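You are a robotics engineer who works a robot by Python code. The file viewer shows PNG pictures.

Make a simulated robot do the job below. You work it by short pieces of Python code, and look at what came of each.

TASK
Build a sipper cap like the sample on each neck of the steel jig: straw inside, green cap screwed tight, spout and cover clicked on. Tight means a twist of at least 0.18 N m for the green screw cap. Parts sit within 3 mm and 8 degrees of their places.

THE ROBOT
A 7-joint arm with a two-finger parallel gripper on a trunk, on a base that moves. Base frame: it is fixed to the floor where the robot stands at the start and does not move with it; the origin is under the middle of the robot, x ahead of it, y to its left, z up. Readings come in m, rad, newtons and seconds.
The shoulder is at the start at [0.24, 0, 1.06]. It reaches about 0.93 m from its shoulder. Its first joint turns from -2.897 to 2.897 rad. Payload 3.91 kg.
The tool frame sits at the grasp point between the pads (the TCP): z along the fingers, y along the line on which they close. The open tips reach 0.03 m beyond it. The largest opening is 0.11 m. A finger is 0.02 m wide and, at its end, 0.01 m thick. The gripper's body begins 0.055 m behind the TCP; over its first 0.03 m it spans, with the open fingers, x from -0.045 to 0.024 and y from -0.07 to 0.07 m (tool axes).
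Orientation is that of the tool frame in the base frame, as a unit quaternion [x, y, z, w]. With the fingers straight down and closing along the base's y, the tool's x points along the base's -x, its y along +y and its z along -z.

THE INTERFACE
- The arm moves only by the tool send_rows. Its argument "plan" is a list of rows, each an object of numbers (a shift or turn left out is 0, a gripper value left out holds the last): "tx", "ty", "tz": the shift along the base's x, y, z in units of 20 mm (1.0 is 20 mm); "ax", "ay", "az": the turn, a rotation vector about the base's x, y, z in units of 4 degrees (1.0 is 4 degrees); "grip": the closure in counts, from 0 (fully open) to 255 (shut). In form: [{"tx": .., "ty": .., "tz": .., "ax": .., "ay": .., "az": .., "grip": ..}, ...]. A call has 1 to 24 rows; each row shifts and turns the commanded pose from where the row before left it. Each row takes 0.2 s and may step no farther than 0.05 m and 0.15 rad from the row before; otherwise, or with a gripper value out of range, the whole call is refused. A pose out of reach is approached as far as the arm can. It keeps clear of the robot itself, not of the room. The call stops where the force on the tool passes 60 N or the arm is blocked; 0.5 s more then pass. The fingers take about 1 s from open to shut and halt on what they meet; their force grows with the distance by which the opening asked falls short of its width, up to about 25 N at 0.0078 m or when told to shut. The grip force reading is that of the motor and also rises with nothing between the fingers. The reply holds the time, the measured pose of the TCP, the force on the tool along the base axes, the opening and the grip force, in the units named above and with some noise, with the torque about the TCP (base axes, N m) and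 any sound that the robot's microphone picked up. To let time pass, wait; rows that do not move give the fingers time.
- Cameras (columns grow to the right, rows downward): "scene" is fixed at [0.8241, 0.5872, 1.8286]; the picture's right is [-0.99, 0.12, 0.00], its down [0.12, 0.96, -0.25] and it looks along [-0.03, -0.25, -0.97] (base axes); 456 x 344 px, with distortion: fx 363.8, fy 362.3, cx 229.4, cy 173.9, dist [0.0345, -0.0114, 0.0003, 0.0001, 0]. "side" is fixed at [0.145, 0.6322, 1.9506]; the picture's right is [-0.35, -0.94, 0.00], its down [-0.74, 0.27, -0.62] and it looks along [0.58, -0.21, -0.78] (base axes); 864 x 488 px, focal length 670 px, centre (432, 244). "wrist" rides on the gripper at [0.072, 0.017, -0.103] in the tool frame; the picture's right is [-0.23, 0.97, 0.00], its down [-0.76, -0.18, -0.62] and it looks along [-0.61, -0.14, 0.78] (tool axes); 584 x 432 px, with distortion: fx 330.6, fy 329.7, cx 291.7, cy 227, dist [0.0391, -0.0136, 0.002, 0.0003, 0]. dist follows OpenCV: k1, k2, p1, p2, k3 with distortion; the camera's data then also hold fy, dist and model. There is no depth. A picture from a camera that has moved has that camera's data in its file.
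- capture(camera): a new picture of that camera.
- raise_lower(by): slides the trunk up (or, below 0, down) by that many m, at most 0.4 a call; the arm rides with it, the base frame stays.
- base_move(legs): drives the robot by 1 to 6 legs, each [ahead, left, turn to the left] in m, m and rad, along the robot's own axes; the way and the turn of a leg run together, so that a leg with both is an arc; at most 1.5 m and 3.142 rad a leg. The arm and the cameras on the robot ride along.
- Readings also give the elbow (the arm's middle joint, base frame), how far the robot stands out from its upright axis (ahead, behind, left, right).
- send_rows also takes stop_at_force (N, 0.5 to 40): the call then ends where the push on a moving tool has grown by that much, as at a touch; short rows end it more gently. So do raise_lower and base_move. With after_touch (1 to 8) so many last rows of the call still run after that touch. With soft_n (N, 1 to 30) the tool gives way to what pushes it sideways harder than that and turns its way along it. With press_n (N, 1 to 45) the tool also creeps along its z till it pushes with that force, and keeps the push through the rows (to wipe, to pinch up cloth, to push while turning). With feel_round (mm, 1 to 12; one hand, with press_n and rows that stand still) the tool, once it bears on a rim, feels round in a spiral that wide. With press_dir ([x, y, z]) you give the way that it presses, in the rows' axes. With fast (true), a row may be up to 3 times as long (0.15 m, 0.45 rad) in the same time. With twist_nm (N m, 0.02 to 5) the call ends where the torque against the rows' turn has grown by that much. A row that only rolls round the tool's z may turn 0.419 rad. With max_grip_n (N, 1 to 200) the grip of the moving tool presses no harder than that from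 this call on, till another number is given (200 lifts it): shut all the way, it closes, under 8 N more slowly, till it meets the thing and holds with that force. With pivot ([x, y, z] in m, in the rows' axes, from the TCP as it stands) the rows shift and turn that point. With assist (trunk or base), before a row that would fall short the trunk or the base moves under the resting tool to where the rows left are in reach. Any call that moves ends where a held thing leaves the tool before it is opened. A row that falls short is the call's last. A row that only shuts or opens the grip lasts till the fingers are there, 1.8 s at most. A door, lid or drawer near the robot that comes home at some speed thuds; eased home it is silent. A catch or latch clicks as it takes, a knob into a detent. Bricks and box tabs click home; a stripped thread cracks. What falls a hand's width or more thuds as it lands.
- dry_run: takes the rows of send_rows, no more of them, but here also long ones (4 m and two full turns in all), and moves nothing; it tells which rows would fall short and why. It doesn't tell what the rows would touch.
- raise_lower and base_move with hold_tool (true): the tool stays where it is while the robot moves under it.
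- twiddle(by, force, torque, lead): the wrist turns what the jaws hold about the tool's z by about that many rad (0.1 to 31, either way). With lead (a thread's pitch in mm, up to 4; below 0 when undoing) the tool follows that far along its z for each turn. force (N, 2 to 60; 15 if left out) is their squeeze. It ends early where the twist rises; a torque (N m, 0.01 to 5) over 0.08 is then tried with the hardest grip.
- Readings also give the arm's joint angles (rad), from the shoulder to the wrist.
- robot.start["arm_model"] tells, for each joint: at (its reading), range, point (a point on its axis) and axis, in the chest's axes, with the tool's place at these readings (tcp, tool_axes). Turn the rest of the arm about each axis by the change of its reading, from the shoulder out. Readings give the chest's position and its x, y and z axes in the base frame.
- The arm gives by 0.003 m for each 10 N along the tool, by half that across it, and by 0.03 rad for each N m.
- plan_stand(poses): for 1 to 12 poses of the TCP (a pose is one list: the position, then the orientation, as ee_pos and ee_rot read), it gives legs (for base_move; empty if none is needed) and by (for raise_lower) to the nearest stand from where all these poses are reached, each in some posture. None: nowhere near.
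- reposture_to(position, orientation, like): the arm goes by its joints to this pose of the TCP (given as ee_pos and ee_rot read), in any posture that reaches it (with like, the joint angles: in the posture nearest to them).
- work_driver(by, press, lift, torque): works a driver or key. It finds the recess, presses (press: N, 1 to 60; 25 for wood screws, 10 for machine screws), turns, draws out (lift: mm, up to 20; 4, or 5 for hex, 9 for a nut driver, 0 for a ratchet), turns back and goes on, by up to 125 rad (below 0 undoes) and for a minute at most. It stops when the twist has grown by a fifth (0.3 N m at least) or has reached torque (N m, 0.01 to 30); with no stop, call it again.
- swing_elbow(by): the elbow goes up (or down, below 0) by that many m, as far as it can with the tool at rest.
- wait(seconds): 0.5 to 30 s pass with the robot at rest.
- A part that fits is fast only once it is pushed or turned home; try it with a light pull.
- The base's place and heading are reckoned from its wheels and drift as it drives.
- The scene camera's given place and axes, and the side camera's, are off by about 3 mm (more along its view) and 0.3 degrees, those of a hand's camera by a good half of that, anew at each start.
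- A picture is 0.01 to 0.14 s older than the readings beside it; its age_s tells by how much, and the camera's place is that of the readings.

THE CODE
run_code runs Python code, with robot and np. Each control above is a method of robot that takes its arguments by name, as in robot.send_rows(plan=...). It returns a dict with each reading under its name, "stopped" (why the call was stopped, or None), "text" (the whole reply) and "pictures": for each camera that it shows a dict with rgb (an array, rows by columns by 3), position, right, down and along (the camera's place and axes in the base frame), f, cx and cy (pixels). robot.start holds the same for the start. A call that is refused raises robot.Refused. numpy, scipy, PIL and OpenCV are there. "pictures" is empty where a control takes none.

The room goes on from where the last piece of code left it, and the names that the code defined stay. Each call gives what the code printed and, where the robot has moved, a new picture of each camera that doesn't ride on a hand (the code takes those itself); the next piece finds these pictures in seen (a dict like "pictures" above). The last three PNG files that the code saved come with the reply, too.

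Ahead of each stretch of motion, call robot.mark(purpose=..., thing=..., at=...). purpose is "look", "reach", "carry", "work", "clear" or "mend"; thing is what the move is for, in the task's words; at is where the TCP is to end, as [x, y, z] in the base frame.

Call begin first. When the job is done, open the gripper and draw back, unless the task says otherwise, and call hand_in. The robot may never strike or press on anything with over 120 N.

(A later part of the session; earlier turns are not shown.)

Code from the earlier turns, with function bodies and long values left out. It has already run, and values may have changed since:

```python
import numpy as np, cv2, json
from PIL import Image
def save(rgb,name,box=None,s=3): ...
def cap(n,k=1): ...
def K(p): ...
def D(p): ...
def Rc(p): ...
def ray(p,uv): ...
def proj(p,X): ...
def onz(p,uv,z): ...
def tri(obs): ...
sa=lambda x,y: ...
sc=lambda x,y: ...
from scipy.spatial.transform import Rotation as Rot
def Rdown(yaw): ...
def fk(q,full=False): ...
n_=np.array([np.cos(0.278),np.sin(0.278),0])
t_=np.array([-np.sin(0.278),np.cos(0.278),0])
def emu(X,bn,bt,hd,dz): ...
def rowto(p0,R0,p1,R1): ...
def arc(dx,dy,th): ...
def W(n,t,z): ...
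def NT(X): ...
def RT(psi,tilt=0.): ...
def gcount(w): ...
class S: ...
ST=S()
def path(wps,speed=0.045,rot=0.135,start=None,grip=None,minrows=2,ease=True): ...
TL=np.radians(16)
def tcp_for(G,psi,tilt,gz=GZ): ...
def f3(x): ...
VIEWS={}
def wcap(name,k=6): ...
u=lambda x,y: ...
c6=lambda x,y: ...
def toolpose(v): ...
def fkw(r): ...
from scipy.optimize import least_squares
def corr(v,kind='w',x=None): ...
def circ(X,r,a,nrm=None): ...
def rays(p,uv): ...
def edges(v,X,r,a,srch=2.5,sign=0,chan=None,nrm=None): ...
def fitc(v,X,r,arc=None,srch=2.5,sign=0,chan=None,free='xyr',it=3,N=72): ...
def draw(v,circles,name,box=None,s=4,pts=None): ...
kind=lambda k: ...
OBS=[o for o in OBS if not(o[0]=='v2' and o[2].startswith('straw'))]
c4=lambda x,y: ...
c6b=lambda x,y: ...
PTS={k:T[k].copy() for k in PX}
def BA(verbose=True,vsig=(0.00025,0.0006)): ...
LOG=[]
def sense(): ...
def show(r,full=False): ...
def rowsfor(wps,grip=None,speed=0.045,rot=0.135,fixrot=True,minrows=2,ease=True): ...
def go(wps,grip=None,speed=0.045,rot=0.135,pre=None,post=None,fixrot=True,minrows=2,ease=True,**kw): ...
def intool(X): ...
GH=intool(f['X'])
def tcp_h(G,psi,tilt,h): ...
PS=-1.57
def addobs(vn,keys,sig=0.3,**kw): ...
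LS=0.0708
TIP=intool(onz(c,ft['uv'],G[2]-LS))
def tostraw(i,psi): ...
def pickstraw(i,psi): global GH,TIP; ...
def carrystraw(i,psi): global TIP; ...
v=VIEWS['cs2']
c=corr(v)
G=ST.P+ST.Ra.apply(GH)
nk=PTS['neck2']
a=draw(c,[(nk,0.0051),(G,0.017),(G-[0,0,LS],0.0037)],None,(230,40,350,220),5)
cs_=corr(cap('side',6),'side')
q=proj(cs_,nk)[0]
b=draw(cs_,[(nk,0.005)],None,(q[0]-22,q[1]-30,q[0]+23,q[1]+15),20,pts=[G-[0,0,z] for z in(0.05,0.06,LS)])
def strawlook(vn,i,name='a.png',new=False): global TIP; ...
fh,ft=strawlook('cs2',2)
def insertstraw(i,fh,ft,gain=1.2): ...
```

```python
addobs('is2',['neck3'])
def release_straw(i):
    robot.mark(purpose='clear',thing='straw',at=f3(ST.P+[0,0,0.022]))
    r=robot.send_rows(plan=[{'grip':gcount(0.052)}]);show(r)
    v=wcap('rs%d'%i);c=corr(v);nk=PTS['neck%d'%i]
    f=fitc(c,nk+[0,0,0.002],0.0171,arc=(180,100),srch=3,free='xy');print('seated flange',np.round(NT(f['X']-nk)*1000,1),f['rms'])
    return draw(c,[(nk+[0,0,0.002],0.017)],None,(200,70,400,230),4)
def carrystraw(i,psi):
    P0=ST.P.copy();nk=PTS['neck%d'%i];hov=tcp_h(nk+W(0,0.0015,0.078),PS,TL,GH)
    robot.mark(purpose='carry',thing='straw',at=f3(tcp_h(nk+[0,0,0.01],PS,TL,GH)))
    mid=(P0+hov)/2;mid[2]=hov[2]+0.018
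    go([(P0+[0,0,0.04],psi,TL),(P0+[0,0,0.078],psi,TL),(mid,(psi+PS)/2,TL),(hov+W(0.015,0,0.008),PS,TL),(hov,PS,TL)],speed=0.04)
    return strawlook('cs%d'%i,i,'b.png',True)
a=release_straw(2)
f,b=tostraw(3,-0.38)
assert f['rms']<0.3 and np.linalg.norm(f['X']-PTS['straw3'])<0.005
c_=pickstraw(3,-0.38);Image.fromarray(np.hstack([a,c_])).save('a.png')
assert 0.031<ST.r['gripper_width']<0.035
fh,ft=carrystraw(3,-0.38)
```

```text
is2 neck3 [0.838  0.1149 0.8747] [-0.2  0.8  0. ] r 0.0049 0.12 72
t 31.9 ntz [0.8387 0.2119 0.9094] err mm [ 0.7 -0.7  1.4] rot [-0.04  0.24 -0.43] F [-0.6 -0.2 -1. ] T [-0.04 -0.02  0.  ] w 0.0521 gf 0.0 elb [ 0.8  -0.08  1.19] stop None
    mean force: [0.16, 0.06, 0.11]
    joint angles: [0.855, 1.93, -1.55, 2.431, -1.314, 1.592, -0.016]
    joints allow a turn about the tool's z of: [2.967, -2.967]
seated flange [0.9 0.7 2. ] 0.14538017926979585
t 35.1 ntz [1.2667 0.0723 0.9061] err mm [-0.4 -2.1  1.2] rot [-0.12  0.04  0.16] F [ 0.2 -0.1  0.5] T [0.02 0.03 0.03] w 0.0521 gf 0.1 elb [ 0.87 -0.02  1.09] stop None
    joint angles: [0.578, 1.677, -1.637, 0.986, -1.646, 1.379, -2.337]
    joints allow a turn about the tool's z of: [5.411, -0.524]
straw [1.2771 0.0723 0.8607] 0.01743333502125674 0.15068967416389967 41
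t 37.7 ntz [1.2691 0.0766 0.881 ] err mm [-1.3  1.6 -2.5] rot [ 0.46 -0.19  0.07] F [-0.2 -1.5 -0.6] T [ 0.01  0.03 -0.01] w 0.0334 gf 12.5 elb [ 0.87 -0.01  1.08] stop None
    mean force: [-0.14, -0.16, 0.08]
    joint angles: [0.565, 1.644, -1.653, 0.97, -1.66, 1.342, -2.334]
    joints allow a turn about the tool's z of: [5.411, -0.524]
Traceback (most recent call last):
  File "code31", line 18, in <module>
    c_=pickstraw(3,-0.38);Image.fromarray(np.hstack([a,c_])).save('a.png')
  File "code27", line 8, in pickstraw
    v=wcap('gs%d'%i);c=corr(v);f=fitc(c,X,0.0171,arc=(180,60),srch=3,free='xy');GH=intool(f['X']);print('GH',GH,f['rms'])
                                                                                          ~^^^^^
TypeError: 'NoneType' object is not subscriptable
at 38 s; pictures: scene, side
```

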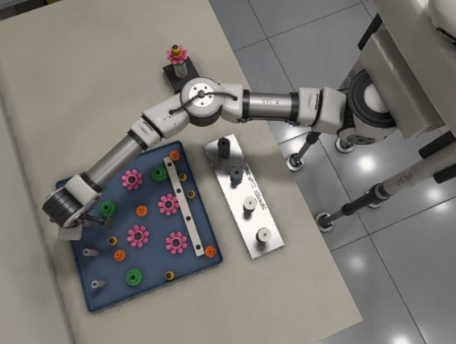

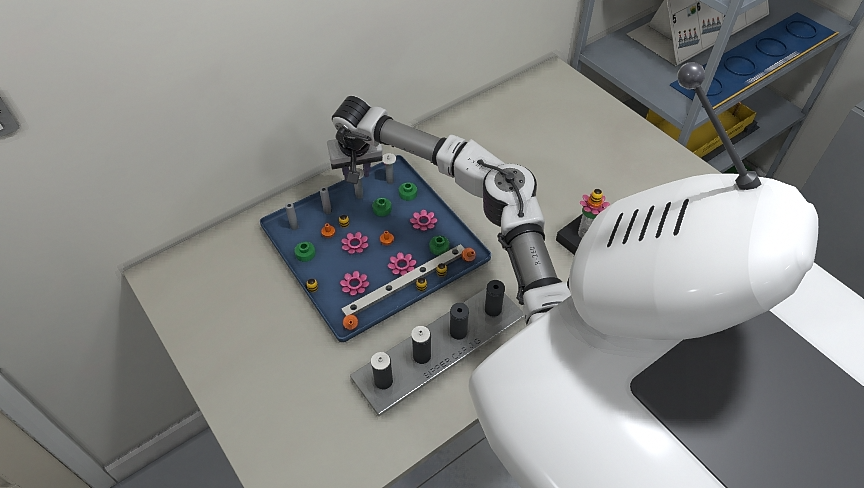

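```python
c=corr(VIEWS['gs3']);X=onz(corr(VIEWS['hs3']),f['uv'],0.8612)
draw(c,[(X,0.0171)],'a.png',(200,70,400,230),5,pts=[ST.P+ST.Ra.apply([0,0,0.0245])]);print(intool(X))
```

```text
[-0.0028 -0.0012  0.0214]
at 38 s; pictures: a.png
```

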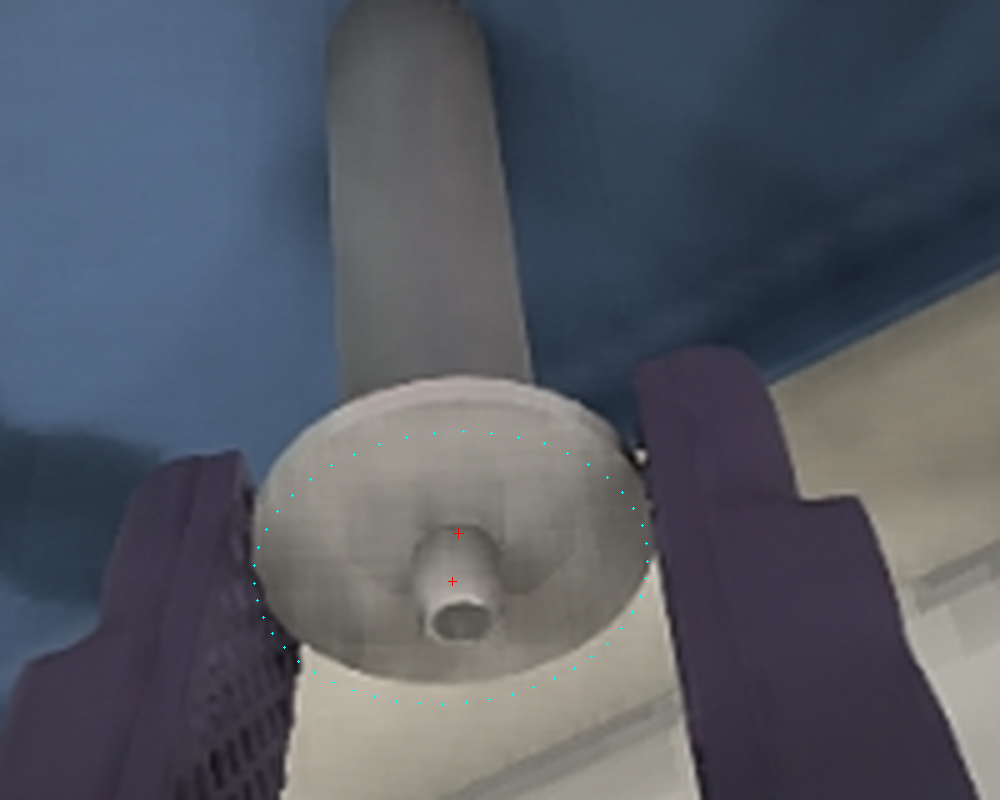

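```python
last=None
for r_,p_ in LOG:
    if r_['t']==last: continue
    last=r_['t'];P_,R_=toolpose(p_);Pf,Rf=fkw(r_)
    print(r_['t'],NT(P_),'fk-cam',np.round(NT(Pf-P_)*1000,1),np.round(np.degrees(NT((Rf*R_.inv()).as_rotvec())),2),'ee-cam',np.round(NT(np.array(r_['ee_pos'])-P_)*1000,1),np.round(np.degrees(NT((Rot.from_quat(r_['ee_rot'])*R_.inv()).as_rotvec())),2),r_['chest position'],r_['chest axes'][2])
ims=[]
for vn in('hs3','gs3'):
    c=corr(VIEWS[vn]);ims.append(draw(c,[(np.r_[PTS['straw3'][:2],0.787],0.008),(np.r_[PTS['straw2'][:2],0.787],0.008),(np.r_[PTS['straw2'][:2],0.859],0.008),(PTS['straw4'],0.017)],None,(60,0,520,230),3))
Image.fromarray(np.vstack(ims)).save('a.png')
```

```text
6.7 [1.2716 0.2379 0.9179] fk-cam [-0.4  0.  -0.9] [-0.12  0.16 -0.01] ee-cam [1.  1.  0.8] [-0.17  0.06 -0.15] [0.3914, 0.2647, 1.0598] [0.0, -0.0002, 1.0]
7.7 [1.2761 0.2457 0.8822] fk-cam [-0.5 -0.2 -1.3] [-0.14  0.07  0.02] ee-cam [ 1.1 -1.1 -0.5] [-0.1   0.1   0.06] [0.3914, 0.2649, 1.0598] [0.0, 0.0001, 1.0]
10.2 [1.276  0.2454 0.8823] fk-cam [-0.3 -0.9 -0.1] [-0.16 -0.    0.  ] ee-cam [ 1.2 -1.1 -0.5] [-0.09  0.14  0.05] [0.3914, 0.2648, 1.0598] [0.0, 0.0, 1.0]
13.7 [0.8354 0.3002 0.9848] fk-cam [-2.  -1.7 -1.7] [-0.11  0.01  0.11] ee-cam [-0.3 -0.9 -1.2] [-0.    0.05  0.03] [0.392, 0.265, 1.0611] [0.0002, 0.0, 1.0]
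14.7 [0.8375 0.3023 0.9694] fk-cam [-0.2 -0.3 -0.4] [-0.03  0.05 -0.03] ee-cam [-0.5  1.  -1.3] [-0.13  0.07 -0.02] [0.3919, 0.2651, 1.0611] [0.0, 0.0001, 1.0]
17.9 [0.8362 0.3013 0.9074] fk-cam [-0.9 -1.  -1.4] [ 0.01  0.02 -0.12] ee-cam [-0.6  0.8 -1.3] [-0.15  0.05 -0.08] [0.3919, 0.265, 1.0611] [0.0001, 0.0, 1.0]
18.7 [0.836  0.3012 0.9075] fk-cam [-0.7 -0.9 -1.5] [ 0.01  0.01 -0.13] ee-cam [-0.6  0.9 -1.3] [-0.16  0.05 -0.09] [0.3919, 0.265, 1.0611] [0.0, 0.0, 1.0]
21.8 [1.2709 0.1575 0.9046] fk-cam [-1.4 -0.2 -1.7] [-0.02  0.04 -0.02] ee-cam [-1.2  1.7 -2.3] [0.09 0.07 0.25] [0.3918, 0.2649, 1.0609] [-0.0001, -0.0001, 1.0]
24.5 [1.2723 0.1607 0.8842] fk-cam [-0.5 -0.7 -1.6] [ 0.12  0.05 -0.07] ee-cam [-0.7  0.6 -1.5] [ 0.11  0.03 -0.05] [0.3919, 0.265, 1.0608] [0.0, 0.0, 1.0]
27.9 [0.8381 0.2146 0.9742] fk-cam [-0.8 -1.5 -1.4] [ 0.01 -0.11 -0.08] ee-cam [-0.2 -1.  -2.1] [-0.09  0.07  0.02] [0.3919, 0.265, 1.061] [0.0, 0.0, 1.0]
31.1 [0.8388 0.2119 0.9093] fk-cam [-1.  -1.2 -0.9] [0.09 0.1  0.03] ee-cam [ 0.1 -2.1 -0.1] [0.1  0.05 0.01] [0.3919, 0.2651, 1.061] [0.0001, 0.0, 1.0]
31.9 [0.8387 0.2119 0.9094] fk-cam [-0.9 -1.1 -1. ] [0.14 0.1  0.02] ee-cam [ 0.1 -2.2 -0.2] [0.09 0.05 0.  ] [0.3919, 0.265, 1.061] [0.0, 0.0, 1.0]
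35.1 [1.2667 0.0723 0.9061] fk-cam [-0.6 -1.2 -2.9] [ 0.09 -0.02 -0.07] ee-cam [-0.8  0.6 -1.7] [ 0.21 -0.07  0.02] [0.3921, 0.2645, 1.0586] [-0.0002, -0.0001, 1.0]
37.7 [1.2691 0.0766 0.881 ] fk-cam [ 1.5 -1.8 -1.6] [-0.08 -0.04  0.04] ee-cam [ 1.3 -1.1 -1.5] [-0.01  0.04 -0.07] [0.3923, 0.2646, 1.0586] [0.0, 0.0, 1.0]
at 38 s; pictures: a.png
```

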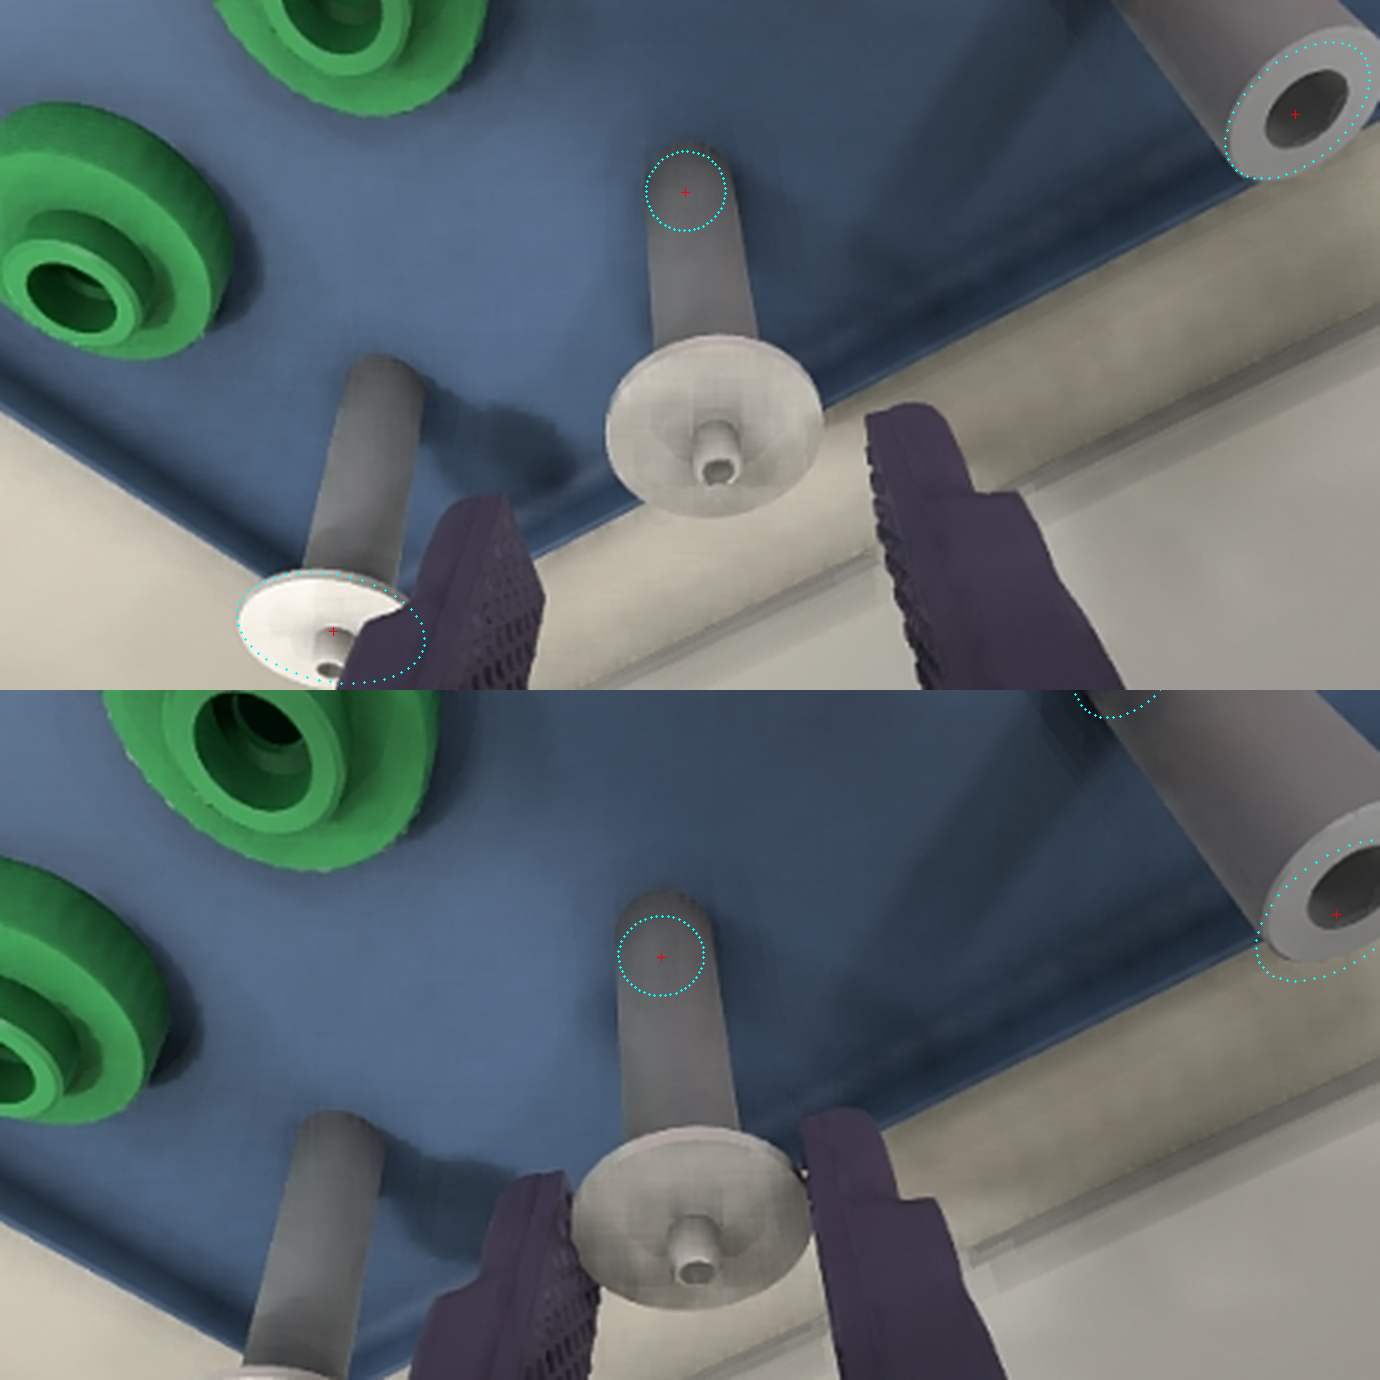

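```python
def gh_fit(vn):
    global GH
    c=corr(VIEWS[vn]);G=ST.P+ST.Ra.apply([-0.001,0,0.0242]);f=fitc(c,G,0.0171,arc=(180,60),srch=5,free='xy');GH=intool(f['X']);print('GH',GH,f['rms'],f['n']);return c,f
gh_fit('gs3')
fh,ft=carrystraw(3,-0.38)
```

```text
GH [-0.003  -0.0009  0.0248] 0.2076136324032257 23
t 41.2 ntz [0.8397 0.1241 0.9795] err mm [ 0.5 -1.1  3.7] rot [-0.39  0.15  0.14] F [0.3 0.4 0.8] T [ 0.02  0.03 -0.01] w 0.0334 gf 12.1 elb [ 0.7  -0.15  1.2 ] stop None
    joint angles: [1.215, 1.944, -1.29, 2.44, -1.206, 1.731, -0.321]
    joints allow a turn about the tool's z of: [0.873, -2.793]
hole [0.8377 0.1141 0.8747] tip [0.8387 0.1134 0.8857] 30 0.11 tip-G [ -0.   -0.9 -70.8] tip-hole [ 1.  -0.6 11. ]
at 41 s; pictures: scene, side, b.png
```

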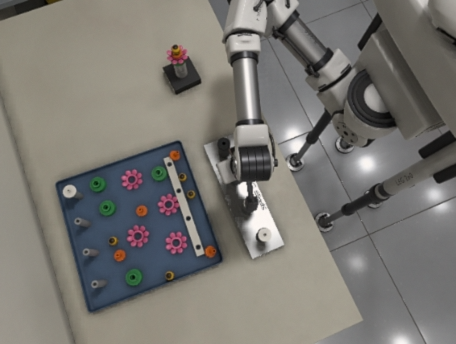

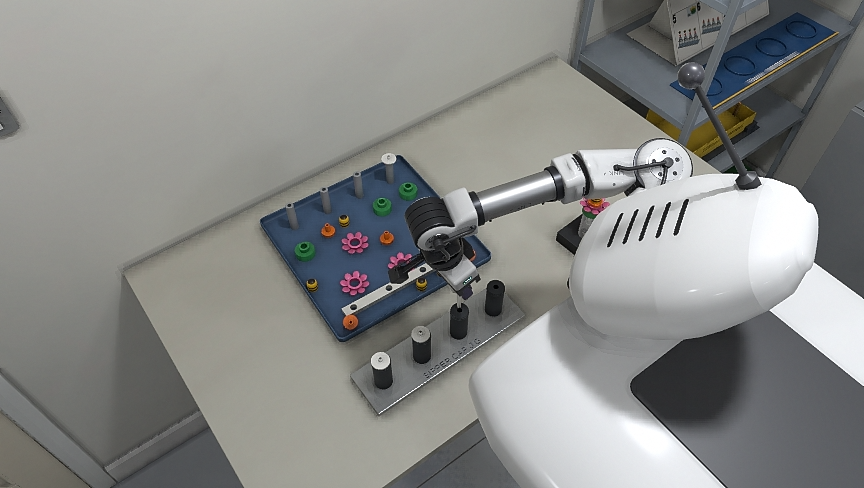

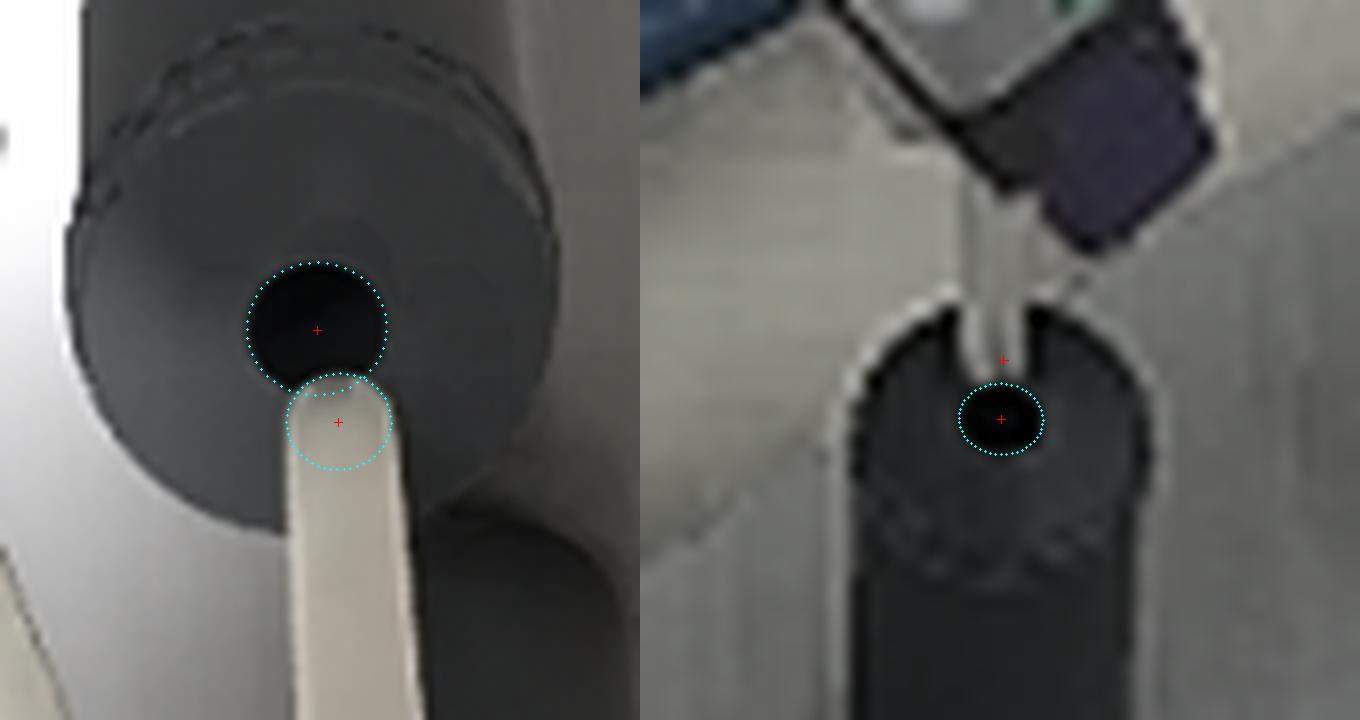

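```python
ft['X']=ft['X']+W(0,0.0007,0)
r=insertstraw(3,fh,ft)
```

```text
t 43.9 ntz [0.8389 0.1244 0.9333] err mm [ 0.2  0.5 25.4] rot [-0.03  0.03 -0.27] F [ 0.3 -1.6  0.4] T [-0.    0.02 -0.02] w 0.0334 gf 12.8 elb [ 0.71 -0.15  1.18] stop stopped in row 11: the force on the tool changed by as much as was asked; the commanded pose now lies on the row's line, as far along as the tool got
    joint angles: [1.192, 1.902, -1.426, 2.484, -1.328, 1.663, -0.272]
    joints allow a turn about the tool's z of: [1.745, -2.793]
    stopped in row 11: the force on the tool changed by as much as was asked; the commanded pose now lies on the row's line, as far along as the tool got
flange shift [-0.2 -1.3  0. ]
at 44 s; pictures: scene, side, a.png
```

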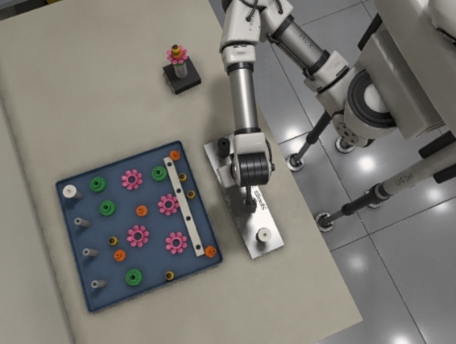

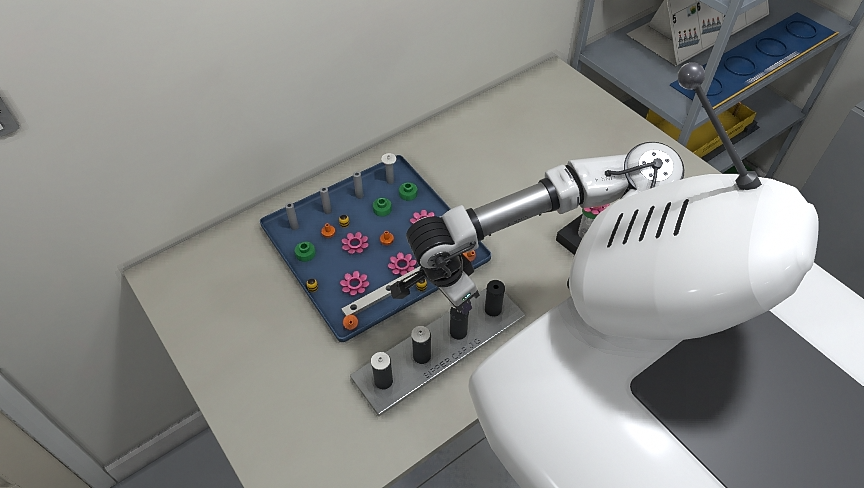

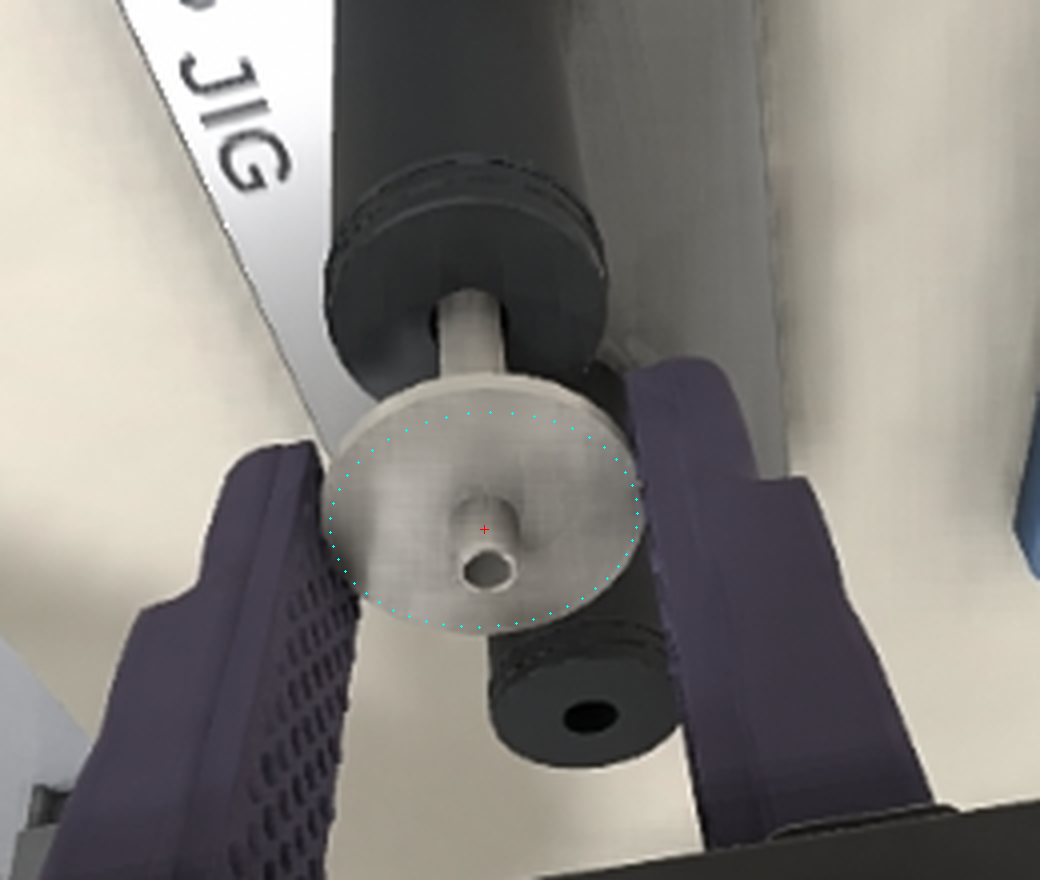

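```python
def fitc3(v,X,r,arcs,srch=2,sign=0,tilt=True,it=3,nrm=(0,0,1),chan=None,N=90):
    X=np.array(X,float);nrm=np.array(nrm,float)
    for i in range(it):
        d=v['position']-X;a0=np.arctan2(d@t_,d@n_)
        a=np.concatenate([a0+np.radians(m+np.linspace(-h,h,max(6,int(N*h/180)))) for m,h in arcs])
        E=edges(v,X,r,a,srch if i==0 else 1.2,sign,chan,nrm);dd=rays(v,E);sc_=v['f']/np.linalg.norm(d)
        def un(x):
            m=np.array([x[3],x[4],1.]) if tilt else nrm; return x[:3],m/np.linalg.norm(m)
        def res(x):
            C,m=un(x);Pp=v['position']+dd*(((C-v['position'])@m)/(dd@m))[:,None];return (np.linalg.norm(Pp-C,axis=1)-r)*sc_
        o=least_squares(res,np.r_[X,nrm[:2]/nrm[2]] if tilt else X,loss='cauchy',f_scale=0.3,x_scale=1e-3);X,nrm=un(o.x)
    return dict(X=X,nrm=nrm,r=r,rms=float(np.median(np.abs(o.fun))),n=len(E),uv=proj(v,X)[0])
c=corr(VIEWS['is3']);G=ST.P+ST.Ra.apply([-0.0007,0,0.022])
f=fitc3(c,G,0.0171,[(180,75),(0,50)],srch=2.5);print(NT(f['X']),intool(f['X']),np.degrees(NT(f['nrm'])),f['rms'],f['n'])
fn=fitc(c,PTS['neck3'],0.0175,arc=(0,110),srch=2,free='xyr');print('neck top',NT(fn['X']),fn['r'],fn['rms'])
a=draw(c,[(f['X'],0.0171,f['nrm']),(fn['X'],fn['r']),(fn['X'],0.0051)],None,(230,70,350,220),6)
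cs_=corr(cap('side',6),'side');q=proj(cs_,PTS['neck3'])[0];b=draw(cs_,[(PTS['neck3'],0.005)],None,(q[0]-22,q[1]-25,q[0]+23,q[1]+20),20)
Image.fromarray(np.hstack([a[:900],b[:900]])).save('a.png')
```

```text
[0.8388 0.12   0.9144] [ 0.001  -0.0001  0.0194] [ 0.5926  4.8491 57.0871] 0.13312433436818882 56
neck top [0.8379 0.1143 0.8747] 0.017396715046803513 0.13621615525664343
at 44 s; pictures: a.png
```

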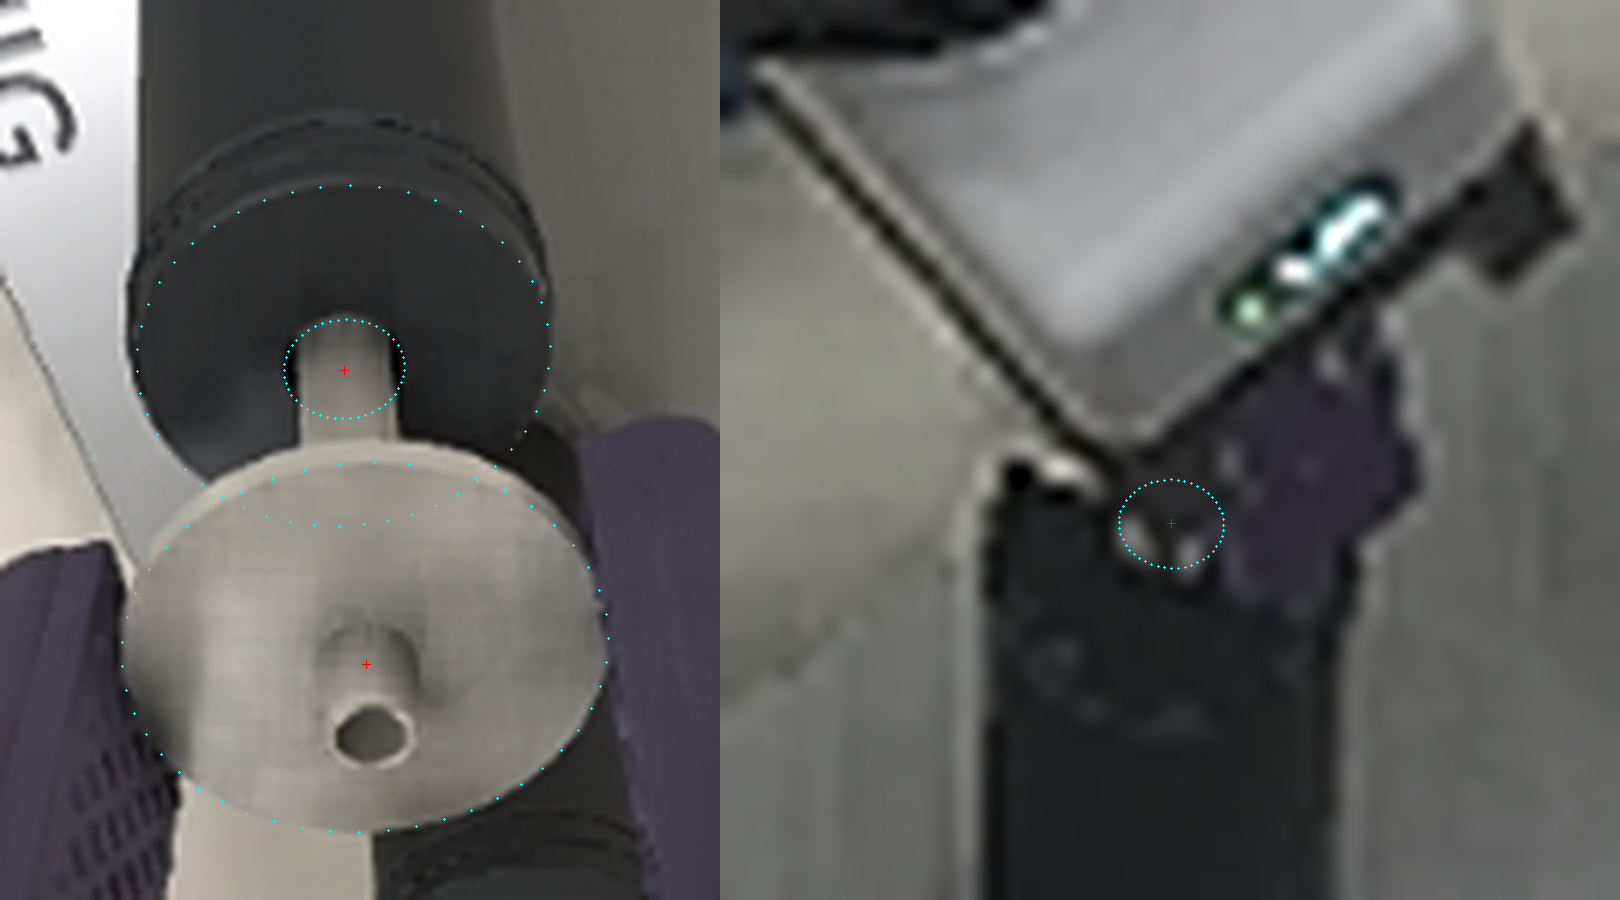

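```python
OBS.append(('is3','w','neck3',tuple(fn['uv']),0.4));addobs('is3',['neck4'])
P1=ST.P+W(-0.0004,-0.0038,-0.002);P2=ST.P+W(-0.0007,-0.0052,-0.0245)
rows=[rowto(ST.P,ST.Ra,P1,ST.Ra)]+[rowto(P1,ST.Ra,P1+(P2-P1)/5,ST.Ra)]*5
r=robot.send_rows(plan=rows,stop_at_force=5);ST.p=P2;show(r)
v=wcap('is3b');c=corr(v)
f=fitc3(c,ST.P+ST.Ra.apply([0.001,0,0.0194]),0.0171,[(180,75),(0,50)],srch=2.5);print(NT(f['X']),intool(f['X']),np.degrees(NT(f['nrm'])),f['rms'],f['n'])
draw(c,[(f['X'],0.0171,f['nrm'])],'a.png',(200,70,400,230),5)
```

```text
is3 neck4 [0.8389 0.0245 0.8747] [-0.3  0.7  0. ] r 0.005 0.12 72
t 45.5 ntz [0.8393 0.1178 0.9083] err mm [ 1.1 -1.4 -0.5] rot [ 0.09 -0.04 -0.29] F [-0.2  0.4  0.2] T [-0.03 -0.02 -0.01] w 0.0334 gf 12.7 elb [ 0.71 -0.15  1.17] stop None
    joint angles: [1.194, 1.876, -1.504, 2.503, -1.407, 1.634, -0.265]
    joints allow a turn about the tool's z of: [2.967, -2.618]
[0.8393 0.1136 0.8896] [ 0.0011 -0.      0.0191] [ 0.1407 -0.1267 57.2955] 0.14958412813953645 59
at 46 s; pictures: scene, side, a.png
```

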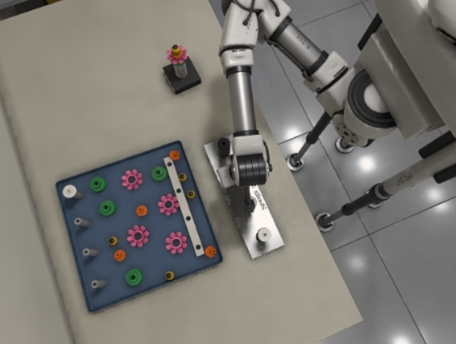

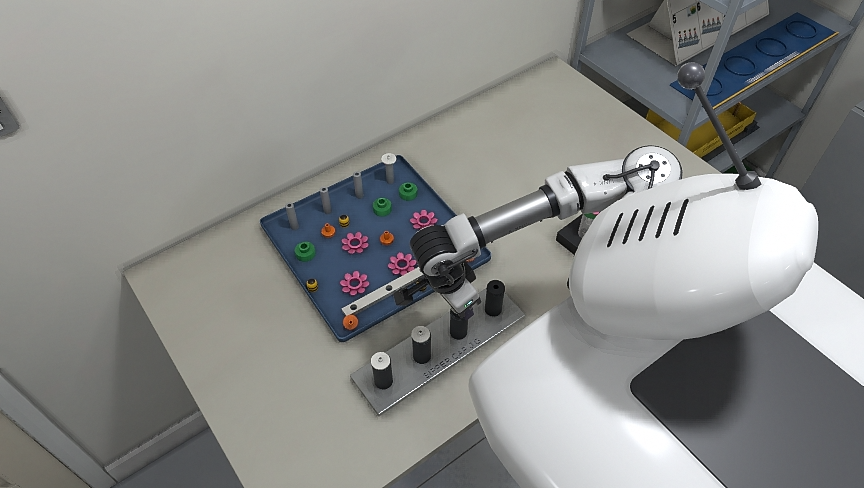

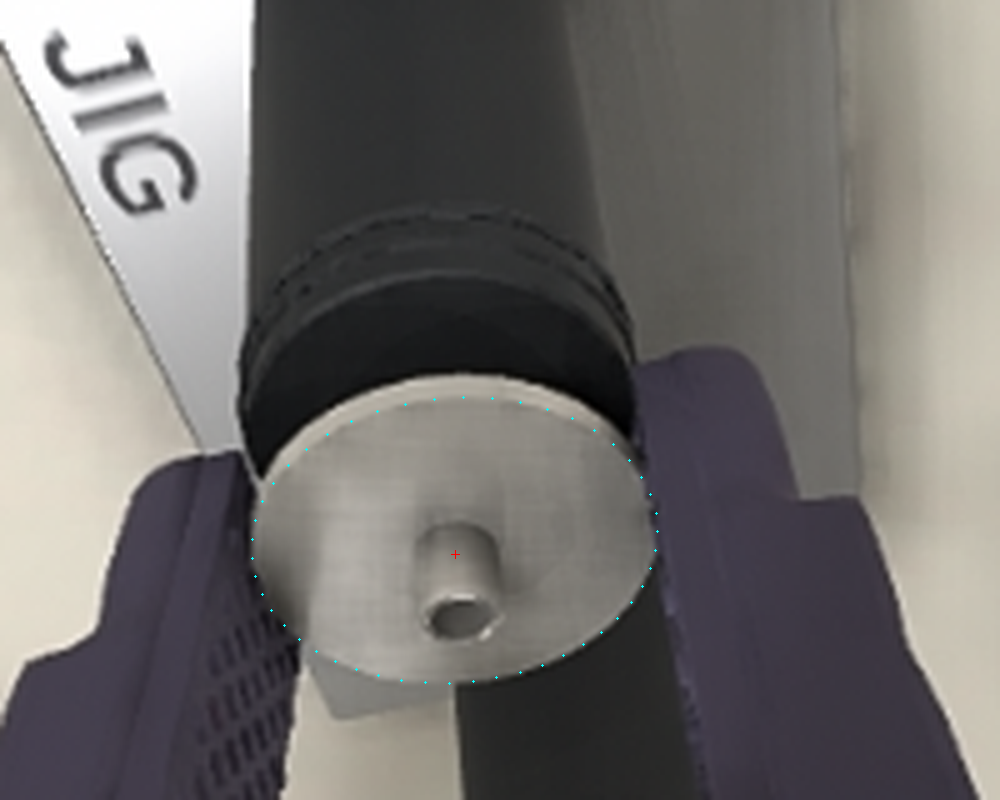

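```python
for vn,h in[('v5',[0,0,.023]),('v7',[0,0,.023]),('cs2',[-.001,0,.024]),('is2',[-.001,0,.024]),('cs3',[0.001,0,.0195])]:
    v=VIEWS[vn];P_,R_=toolpose(v);f=fitc3(corr(v),P_+R_.apply(h),0.0171,[(180,75),(0,50)],srch=2.5);print(vn,R_.inv().apply(f['X']-P_),np.degrees(NT(f['nrm']))[:2],round(f['rms'],2),f['n'])
a=release_straw(3)
f,b=tostraw(4,-0.47)
c=corr(VIEWS['hs4']);f3d=fitc3(c,f['X'],0.0171,[(180,125)],srch=1.5,tilt=False);print(NT(f3d['X']),f3d['rms'],f3d['n'])
Image.fromarray(np.hstack([a,b])).save('a.png')
```

```text
v5 [ 0.0013 -0.0001  0.0211] [0.5543 1.8637] 0.1 57
v7 [ 0.001  -0.0001  0.0215] [0.1438 2.2867] 0.09 53
cs2 [ 0.0001 -0.0001  0.0228] [0.7549 3.7357] 0.1 53
is2 [ 0.0003 -0.0001  0.0222] [0.5129 1.7062] 0.09 52
cs3 [ 0.0009 -0.0001  0.0195] [0.5553 2.9309] 0.11 54
t 46.3 ntz [0.8404 0.1183 0.9078] err mm [ 2.2 -1.  -1. ] rot [ 0.17  0.01 -0.24] F [ 0.7 -0.2 -1.4] T [ 0.02 -0.01  0.02] w 0.0522 gf 0.0 elb [ 0.71 -0.15  1.17] stop None
    mean force: [-0.02, -0.18, -0.01]
    joint angles: [1.194, 1.876, -1.506, 2.499, -1.407, 1.634, -0.269]
    joints allow a turn about the tool's z of: [2.967, -2.618]
seated flange [ 1.5 -0.6  2. ] 0.1414532433917352
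t 49.2 ntz [ 1.2597 -0.0105  0.9069] err mm [-4.1 -0.3  2.1] rot [-0.3   0.1   0.05] F [-0.4  1.6  0. ] T [-0.02 -0.05 -0.01] w 0.0522 gf 0.0 elb [ 0.85 -0.04  1.09] stop None
    joint angles: [0.665, 1.669, -1.625, 0.927, -1.653, 1.382, -2.395]
    joints allow a turn about the tool's z of: [5.411, -0.524]
straw [ 1.2714 -0.012   0.8607] 0.017386404943404148 0.15209580359471675 44
[ 1.2698 -0.0109  0.8629] 0.11334881499793759 54
at 49 s; pictures: scene, side, a.png
```

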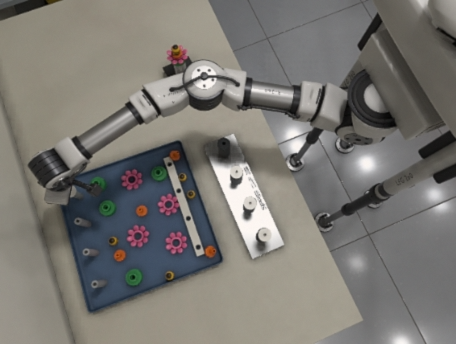

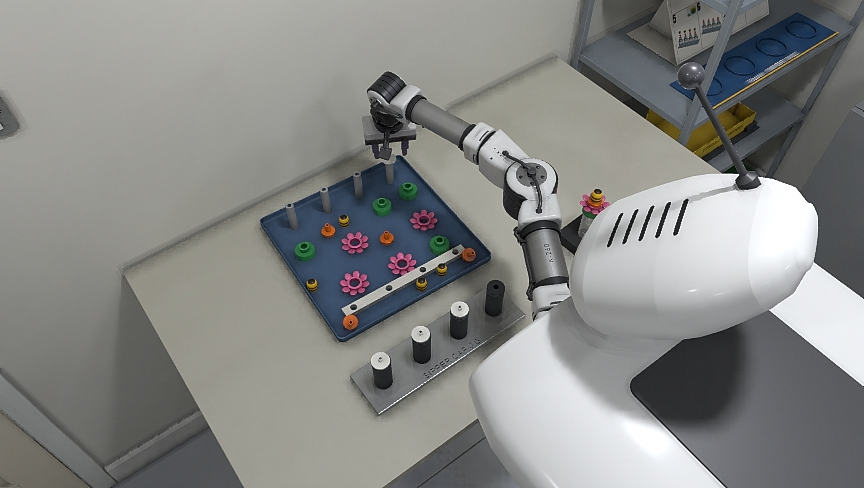

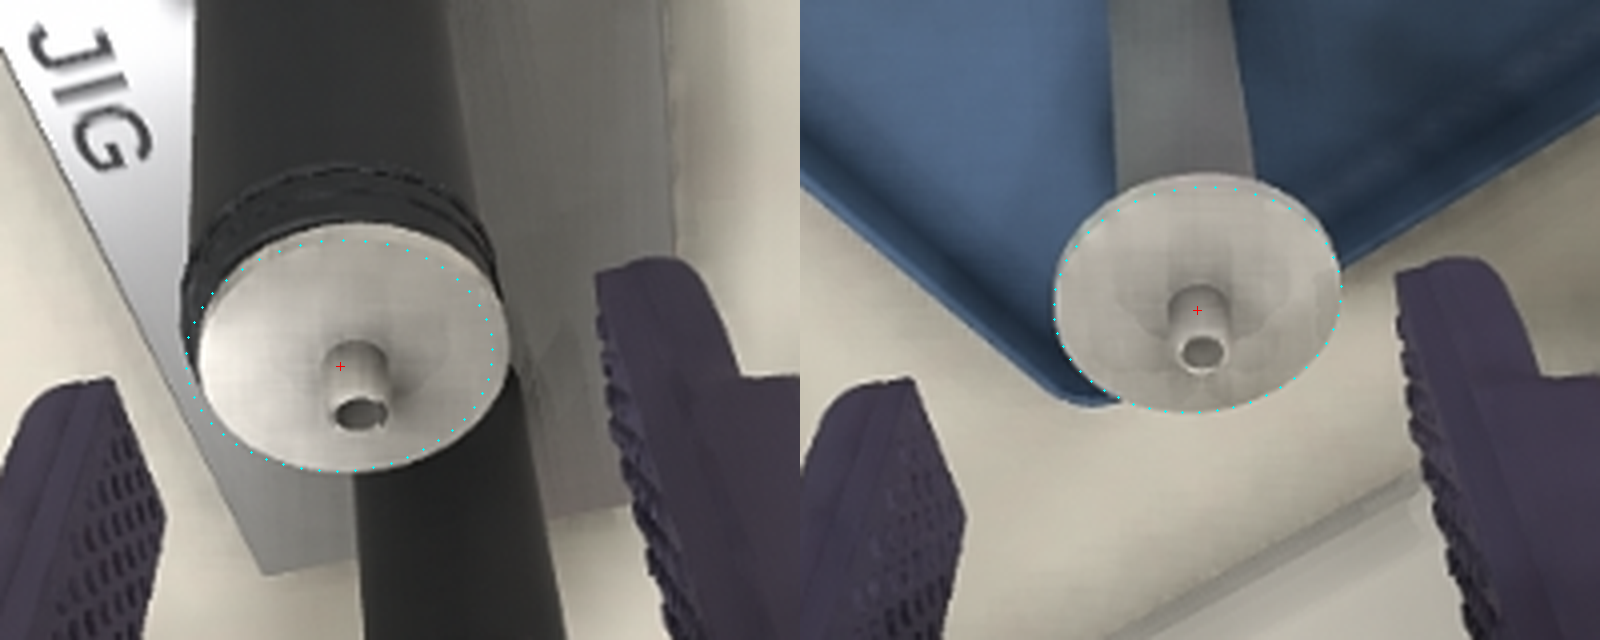

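```python
psi=-0.47;X=(f3d['X']+f['X'])/2
go([(tcp_for(X-[0,0,0.001],psi,TL,0.0235),psi,TL)],speed=0.012,post=[{'tz':0},{'grip':255}],max_grip_n=12)
assert 0.031<ST.r['gripper_width']<0.035
def gh3(vn):
    global GH
    c=corr(VIEWS[vn]);f=fitc(c,ST.P+ST.Ra.apply([0,0,0.0225]),0.0171,arc=(180,60),srch=6,free='xy')
    f=fitc3(c,f['X'],0.0171,[(180,75),(0,50)],srch=2.5);GH=intool(f['X']);print('GH',GH,np.degrees(NT(f['nrm']))[:2],f['rms'],f['n']);return f
wcap('gs4');f=gh3('gs4');assert abs(GH[2]-0.022)<0.005
i=4;TL2=TL-np.radians(2.3)
P0=ST.P.copy();nk=PTS['neck4'];hov=tcp_h(nk+W(0,0,0.079),PS,TL2,GH)
robot.mark(purpose='carry',thing='straw',at=f3(tcp_h(nk+[0,0,0.01],PS,TL2,GH)))
mid=(P0+hov)/2;mid[2]=hov[2]+0.018
go([(P0+[0,0,0.04],psi,TL),(P0+[0,0,0.078],psi,TL),(mid,(psi+PS)/2,TL),(hov+W(0.015,0,0.008),PS,TL2),(hov,PS,TL2)],speed=0.04)
wcap('cs4');f=gh3('cs4');LS=0.072
fh,ft=strawlook('cs4',4)
```

```text
t 52.1 ntz [ 1.267  -0.0073  0.8821] err mm [ 2.2  1.2 -1.3] rot [ 0.04 -0.17  0.13] F [ 0.  -1.   0.4] T [-0.03 -0.02  0.03] w 0.0333 gf 12.5 elb [ 0.86 -0.04  1.08] stop None
    mean force: [0.04, 0.0, 0.02]
    joint angles: [0.644, 1.634, -1.639, 0.895, -1.665, 1.346, -2.4]
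    joints allow a turn about the tool's z of: [5.411, -0.524]
GH [ 0.001 -0.     0.021] [0.6916 0.4471] 0.14051714174882587 40
t 55.4 ntz [0.8397 0.0288 0.9748] err mm [0.5 1.  0.4] rot [-0.16 -0.14  0.09] F [ 0.5 -0.3 -0.4] T [0.   0.01 0.01] w 0.0333 gf 12.6 elb [ 0.59 -0.19  1.18] stop None
    joint angles: [1.55, 1.902, -1.29, 2.428, -1.295, 1.684, -0.665]
    joints allow a turn about the tool's z of: [0.524, -2.269]
GH [ 0.0011 -0.0001  0.0211] [0.2281 2.0281] 0.1157521490263647 62
hole [0.84   0.0248 0.8747] tip [0.8395 0.0217 0.8821] 30 0.11 tip-G [ -0.1  -3.2 -72. ] tip-hole [-0.5 -3.   7.3]
at 55 s; pictures: scene, side, a.png
```

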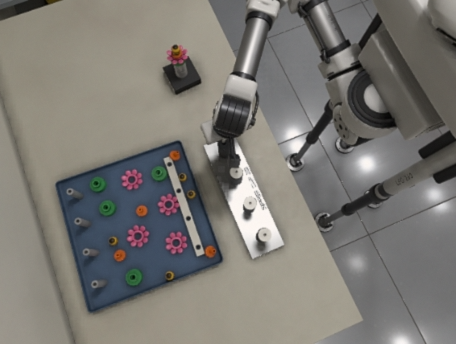

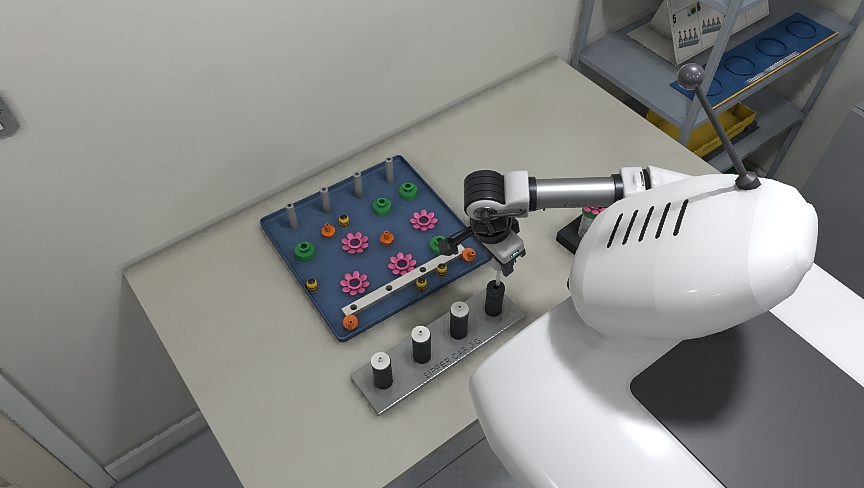

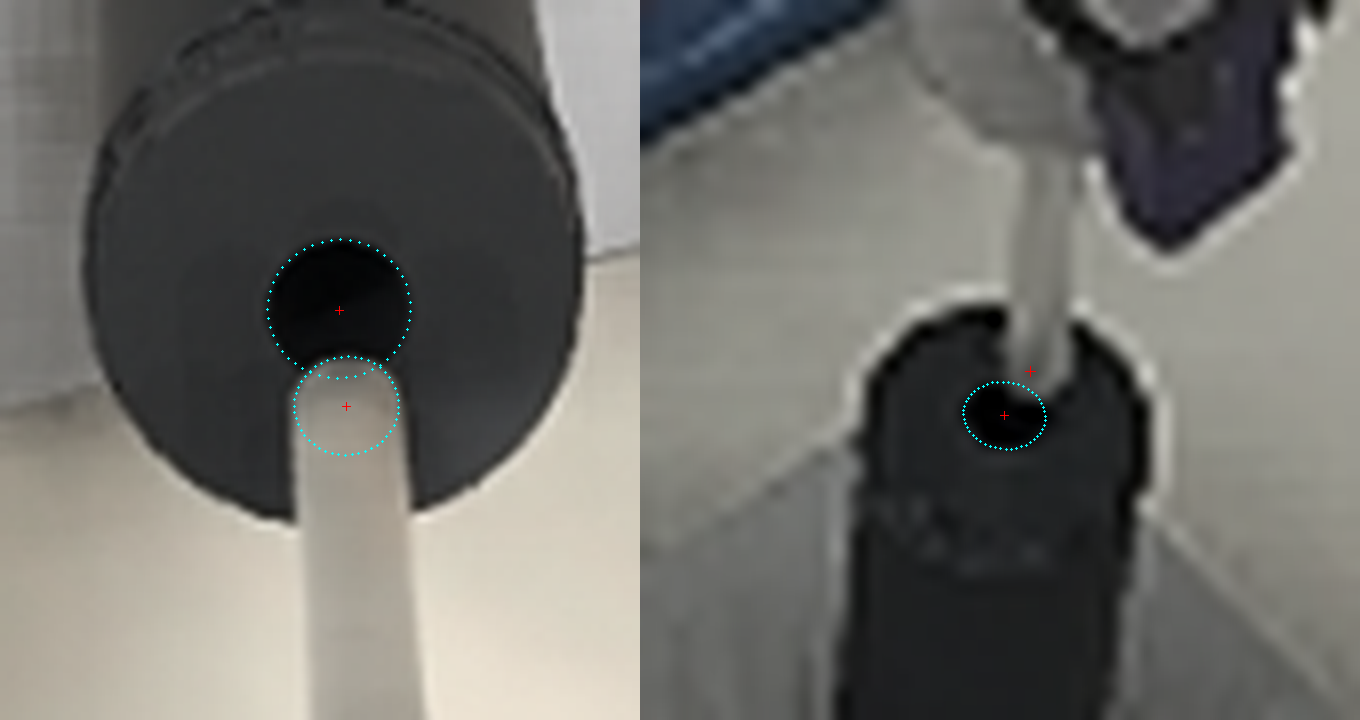

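```python
TL3=TL2-np.radians(2.3)
r=go([(tcp_h(fh['X']+[0,0,0.0035],PS,TL3,TIP),PS,TL3)],speed=0.004)
wcap('cs4b');f=gh3('cs4b');fh,ft=strawlook('cs4b',4)
```

```text
t 56.1 ntz [0.8402 0.0261 0.9703] err mm [-0.2 -1.8 -0.9] rot [0.24 0.01 0.09] F [-0.8 -0.5  0.1] T [ 0.02 -0.01 -0.02] w 0.0333 gf 12.1 elb [ 0.59 -0.19  1.18] stop None
    joint angles: [1.567, 1.873, -1.295, 2.416, -1.292, 1.672, -0.693]
    joints allow a turn about the tool's z of: [0.698, -2.269]
GH [ 0.001  -0.0002  0.0213] [ 0.3063 -0.4521] 0.07586995174319813 60
hole [0.8391 0.0252 0.8747] tip [0.8398 0.0232 0.8772] 30 0.11 tip-G [ -0.3   0.3 -72. ] tip-hole [ 0.7 -1.9  2.4]
at 56 s; pictures: scene, side, a.png
```

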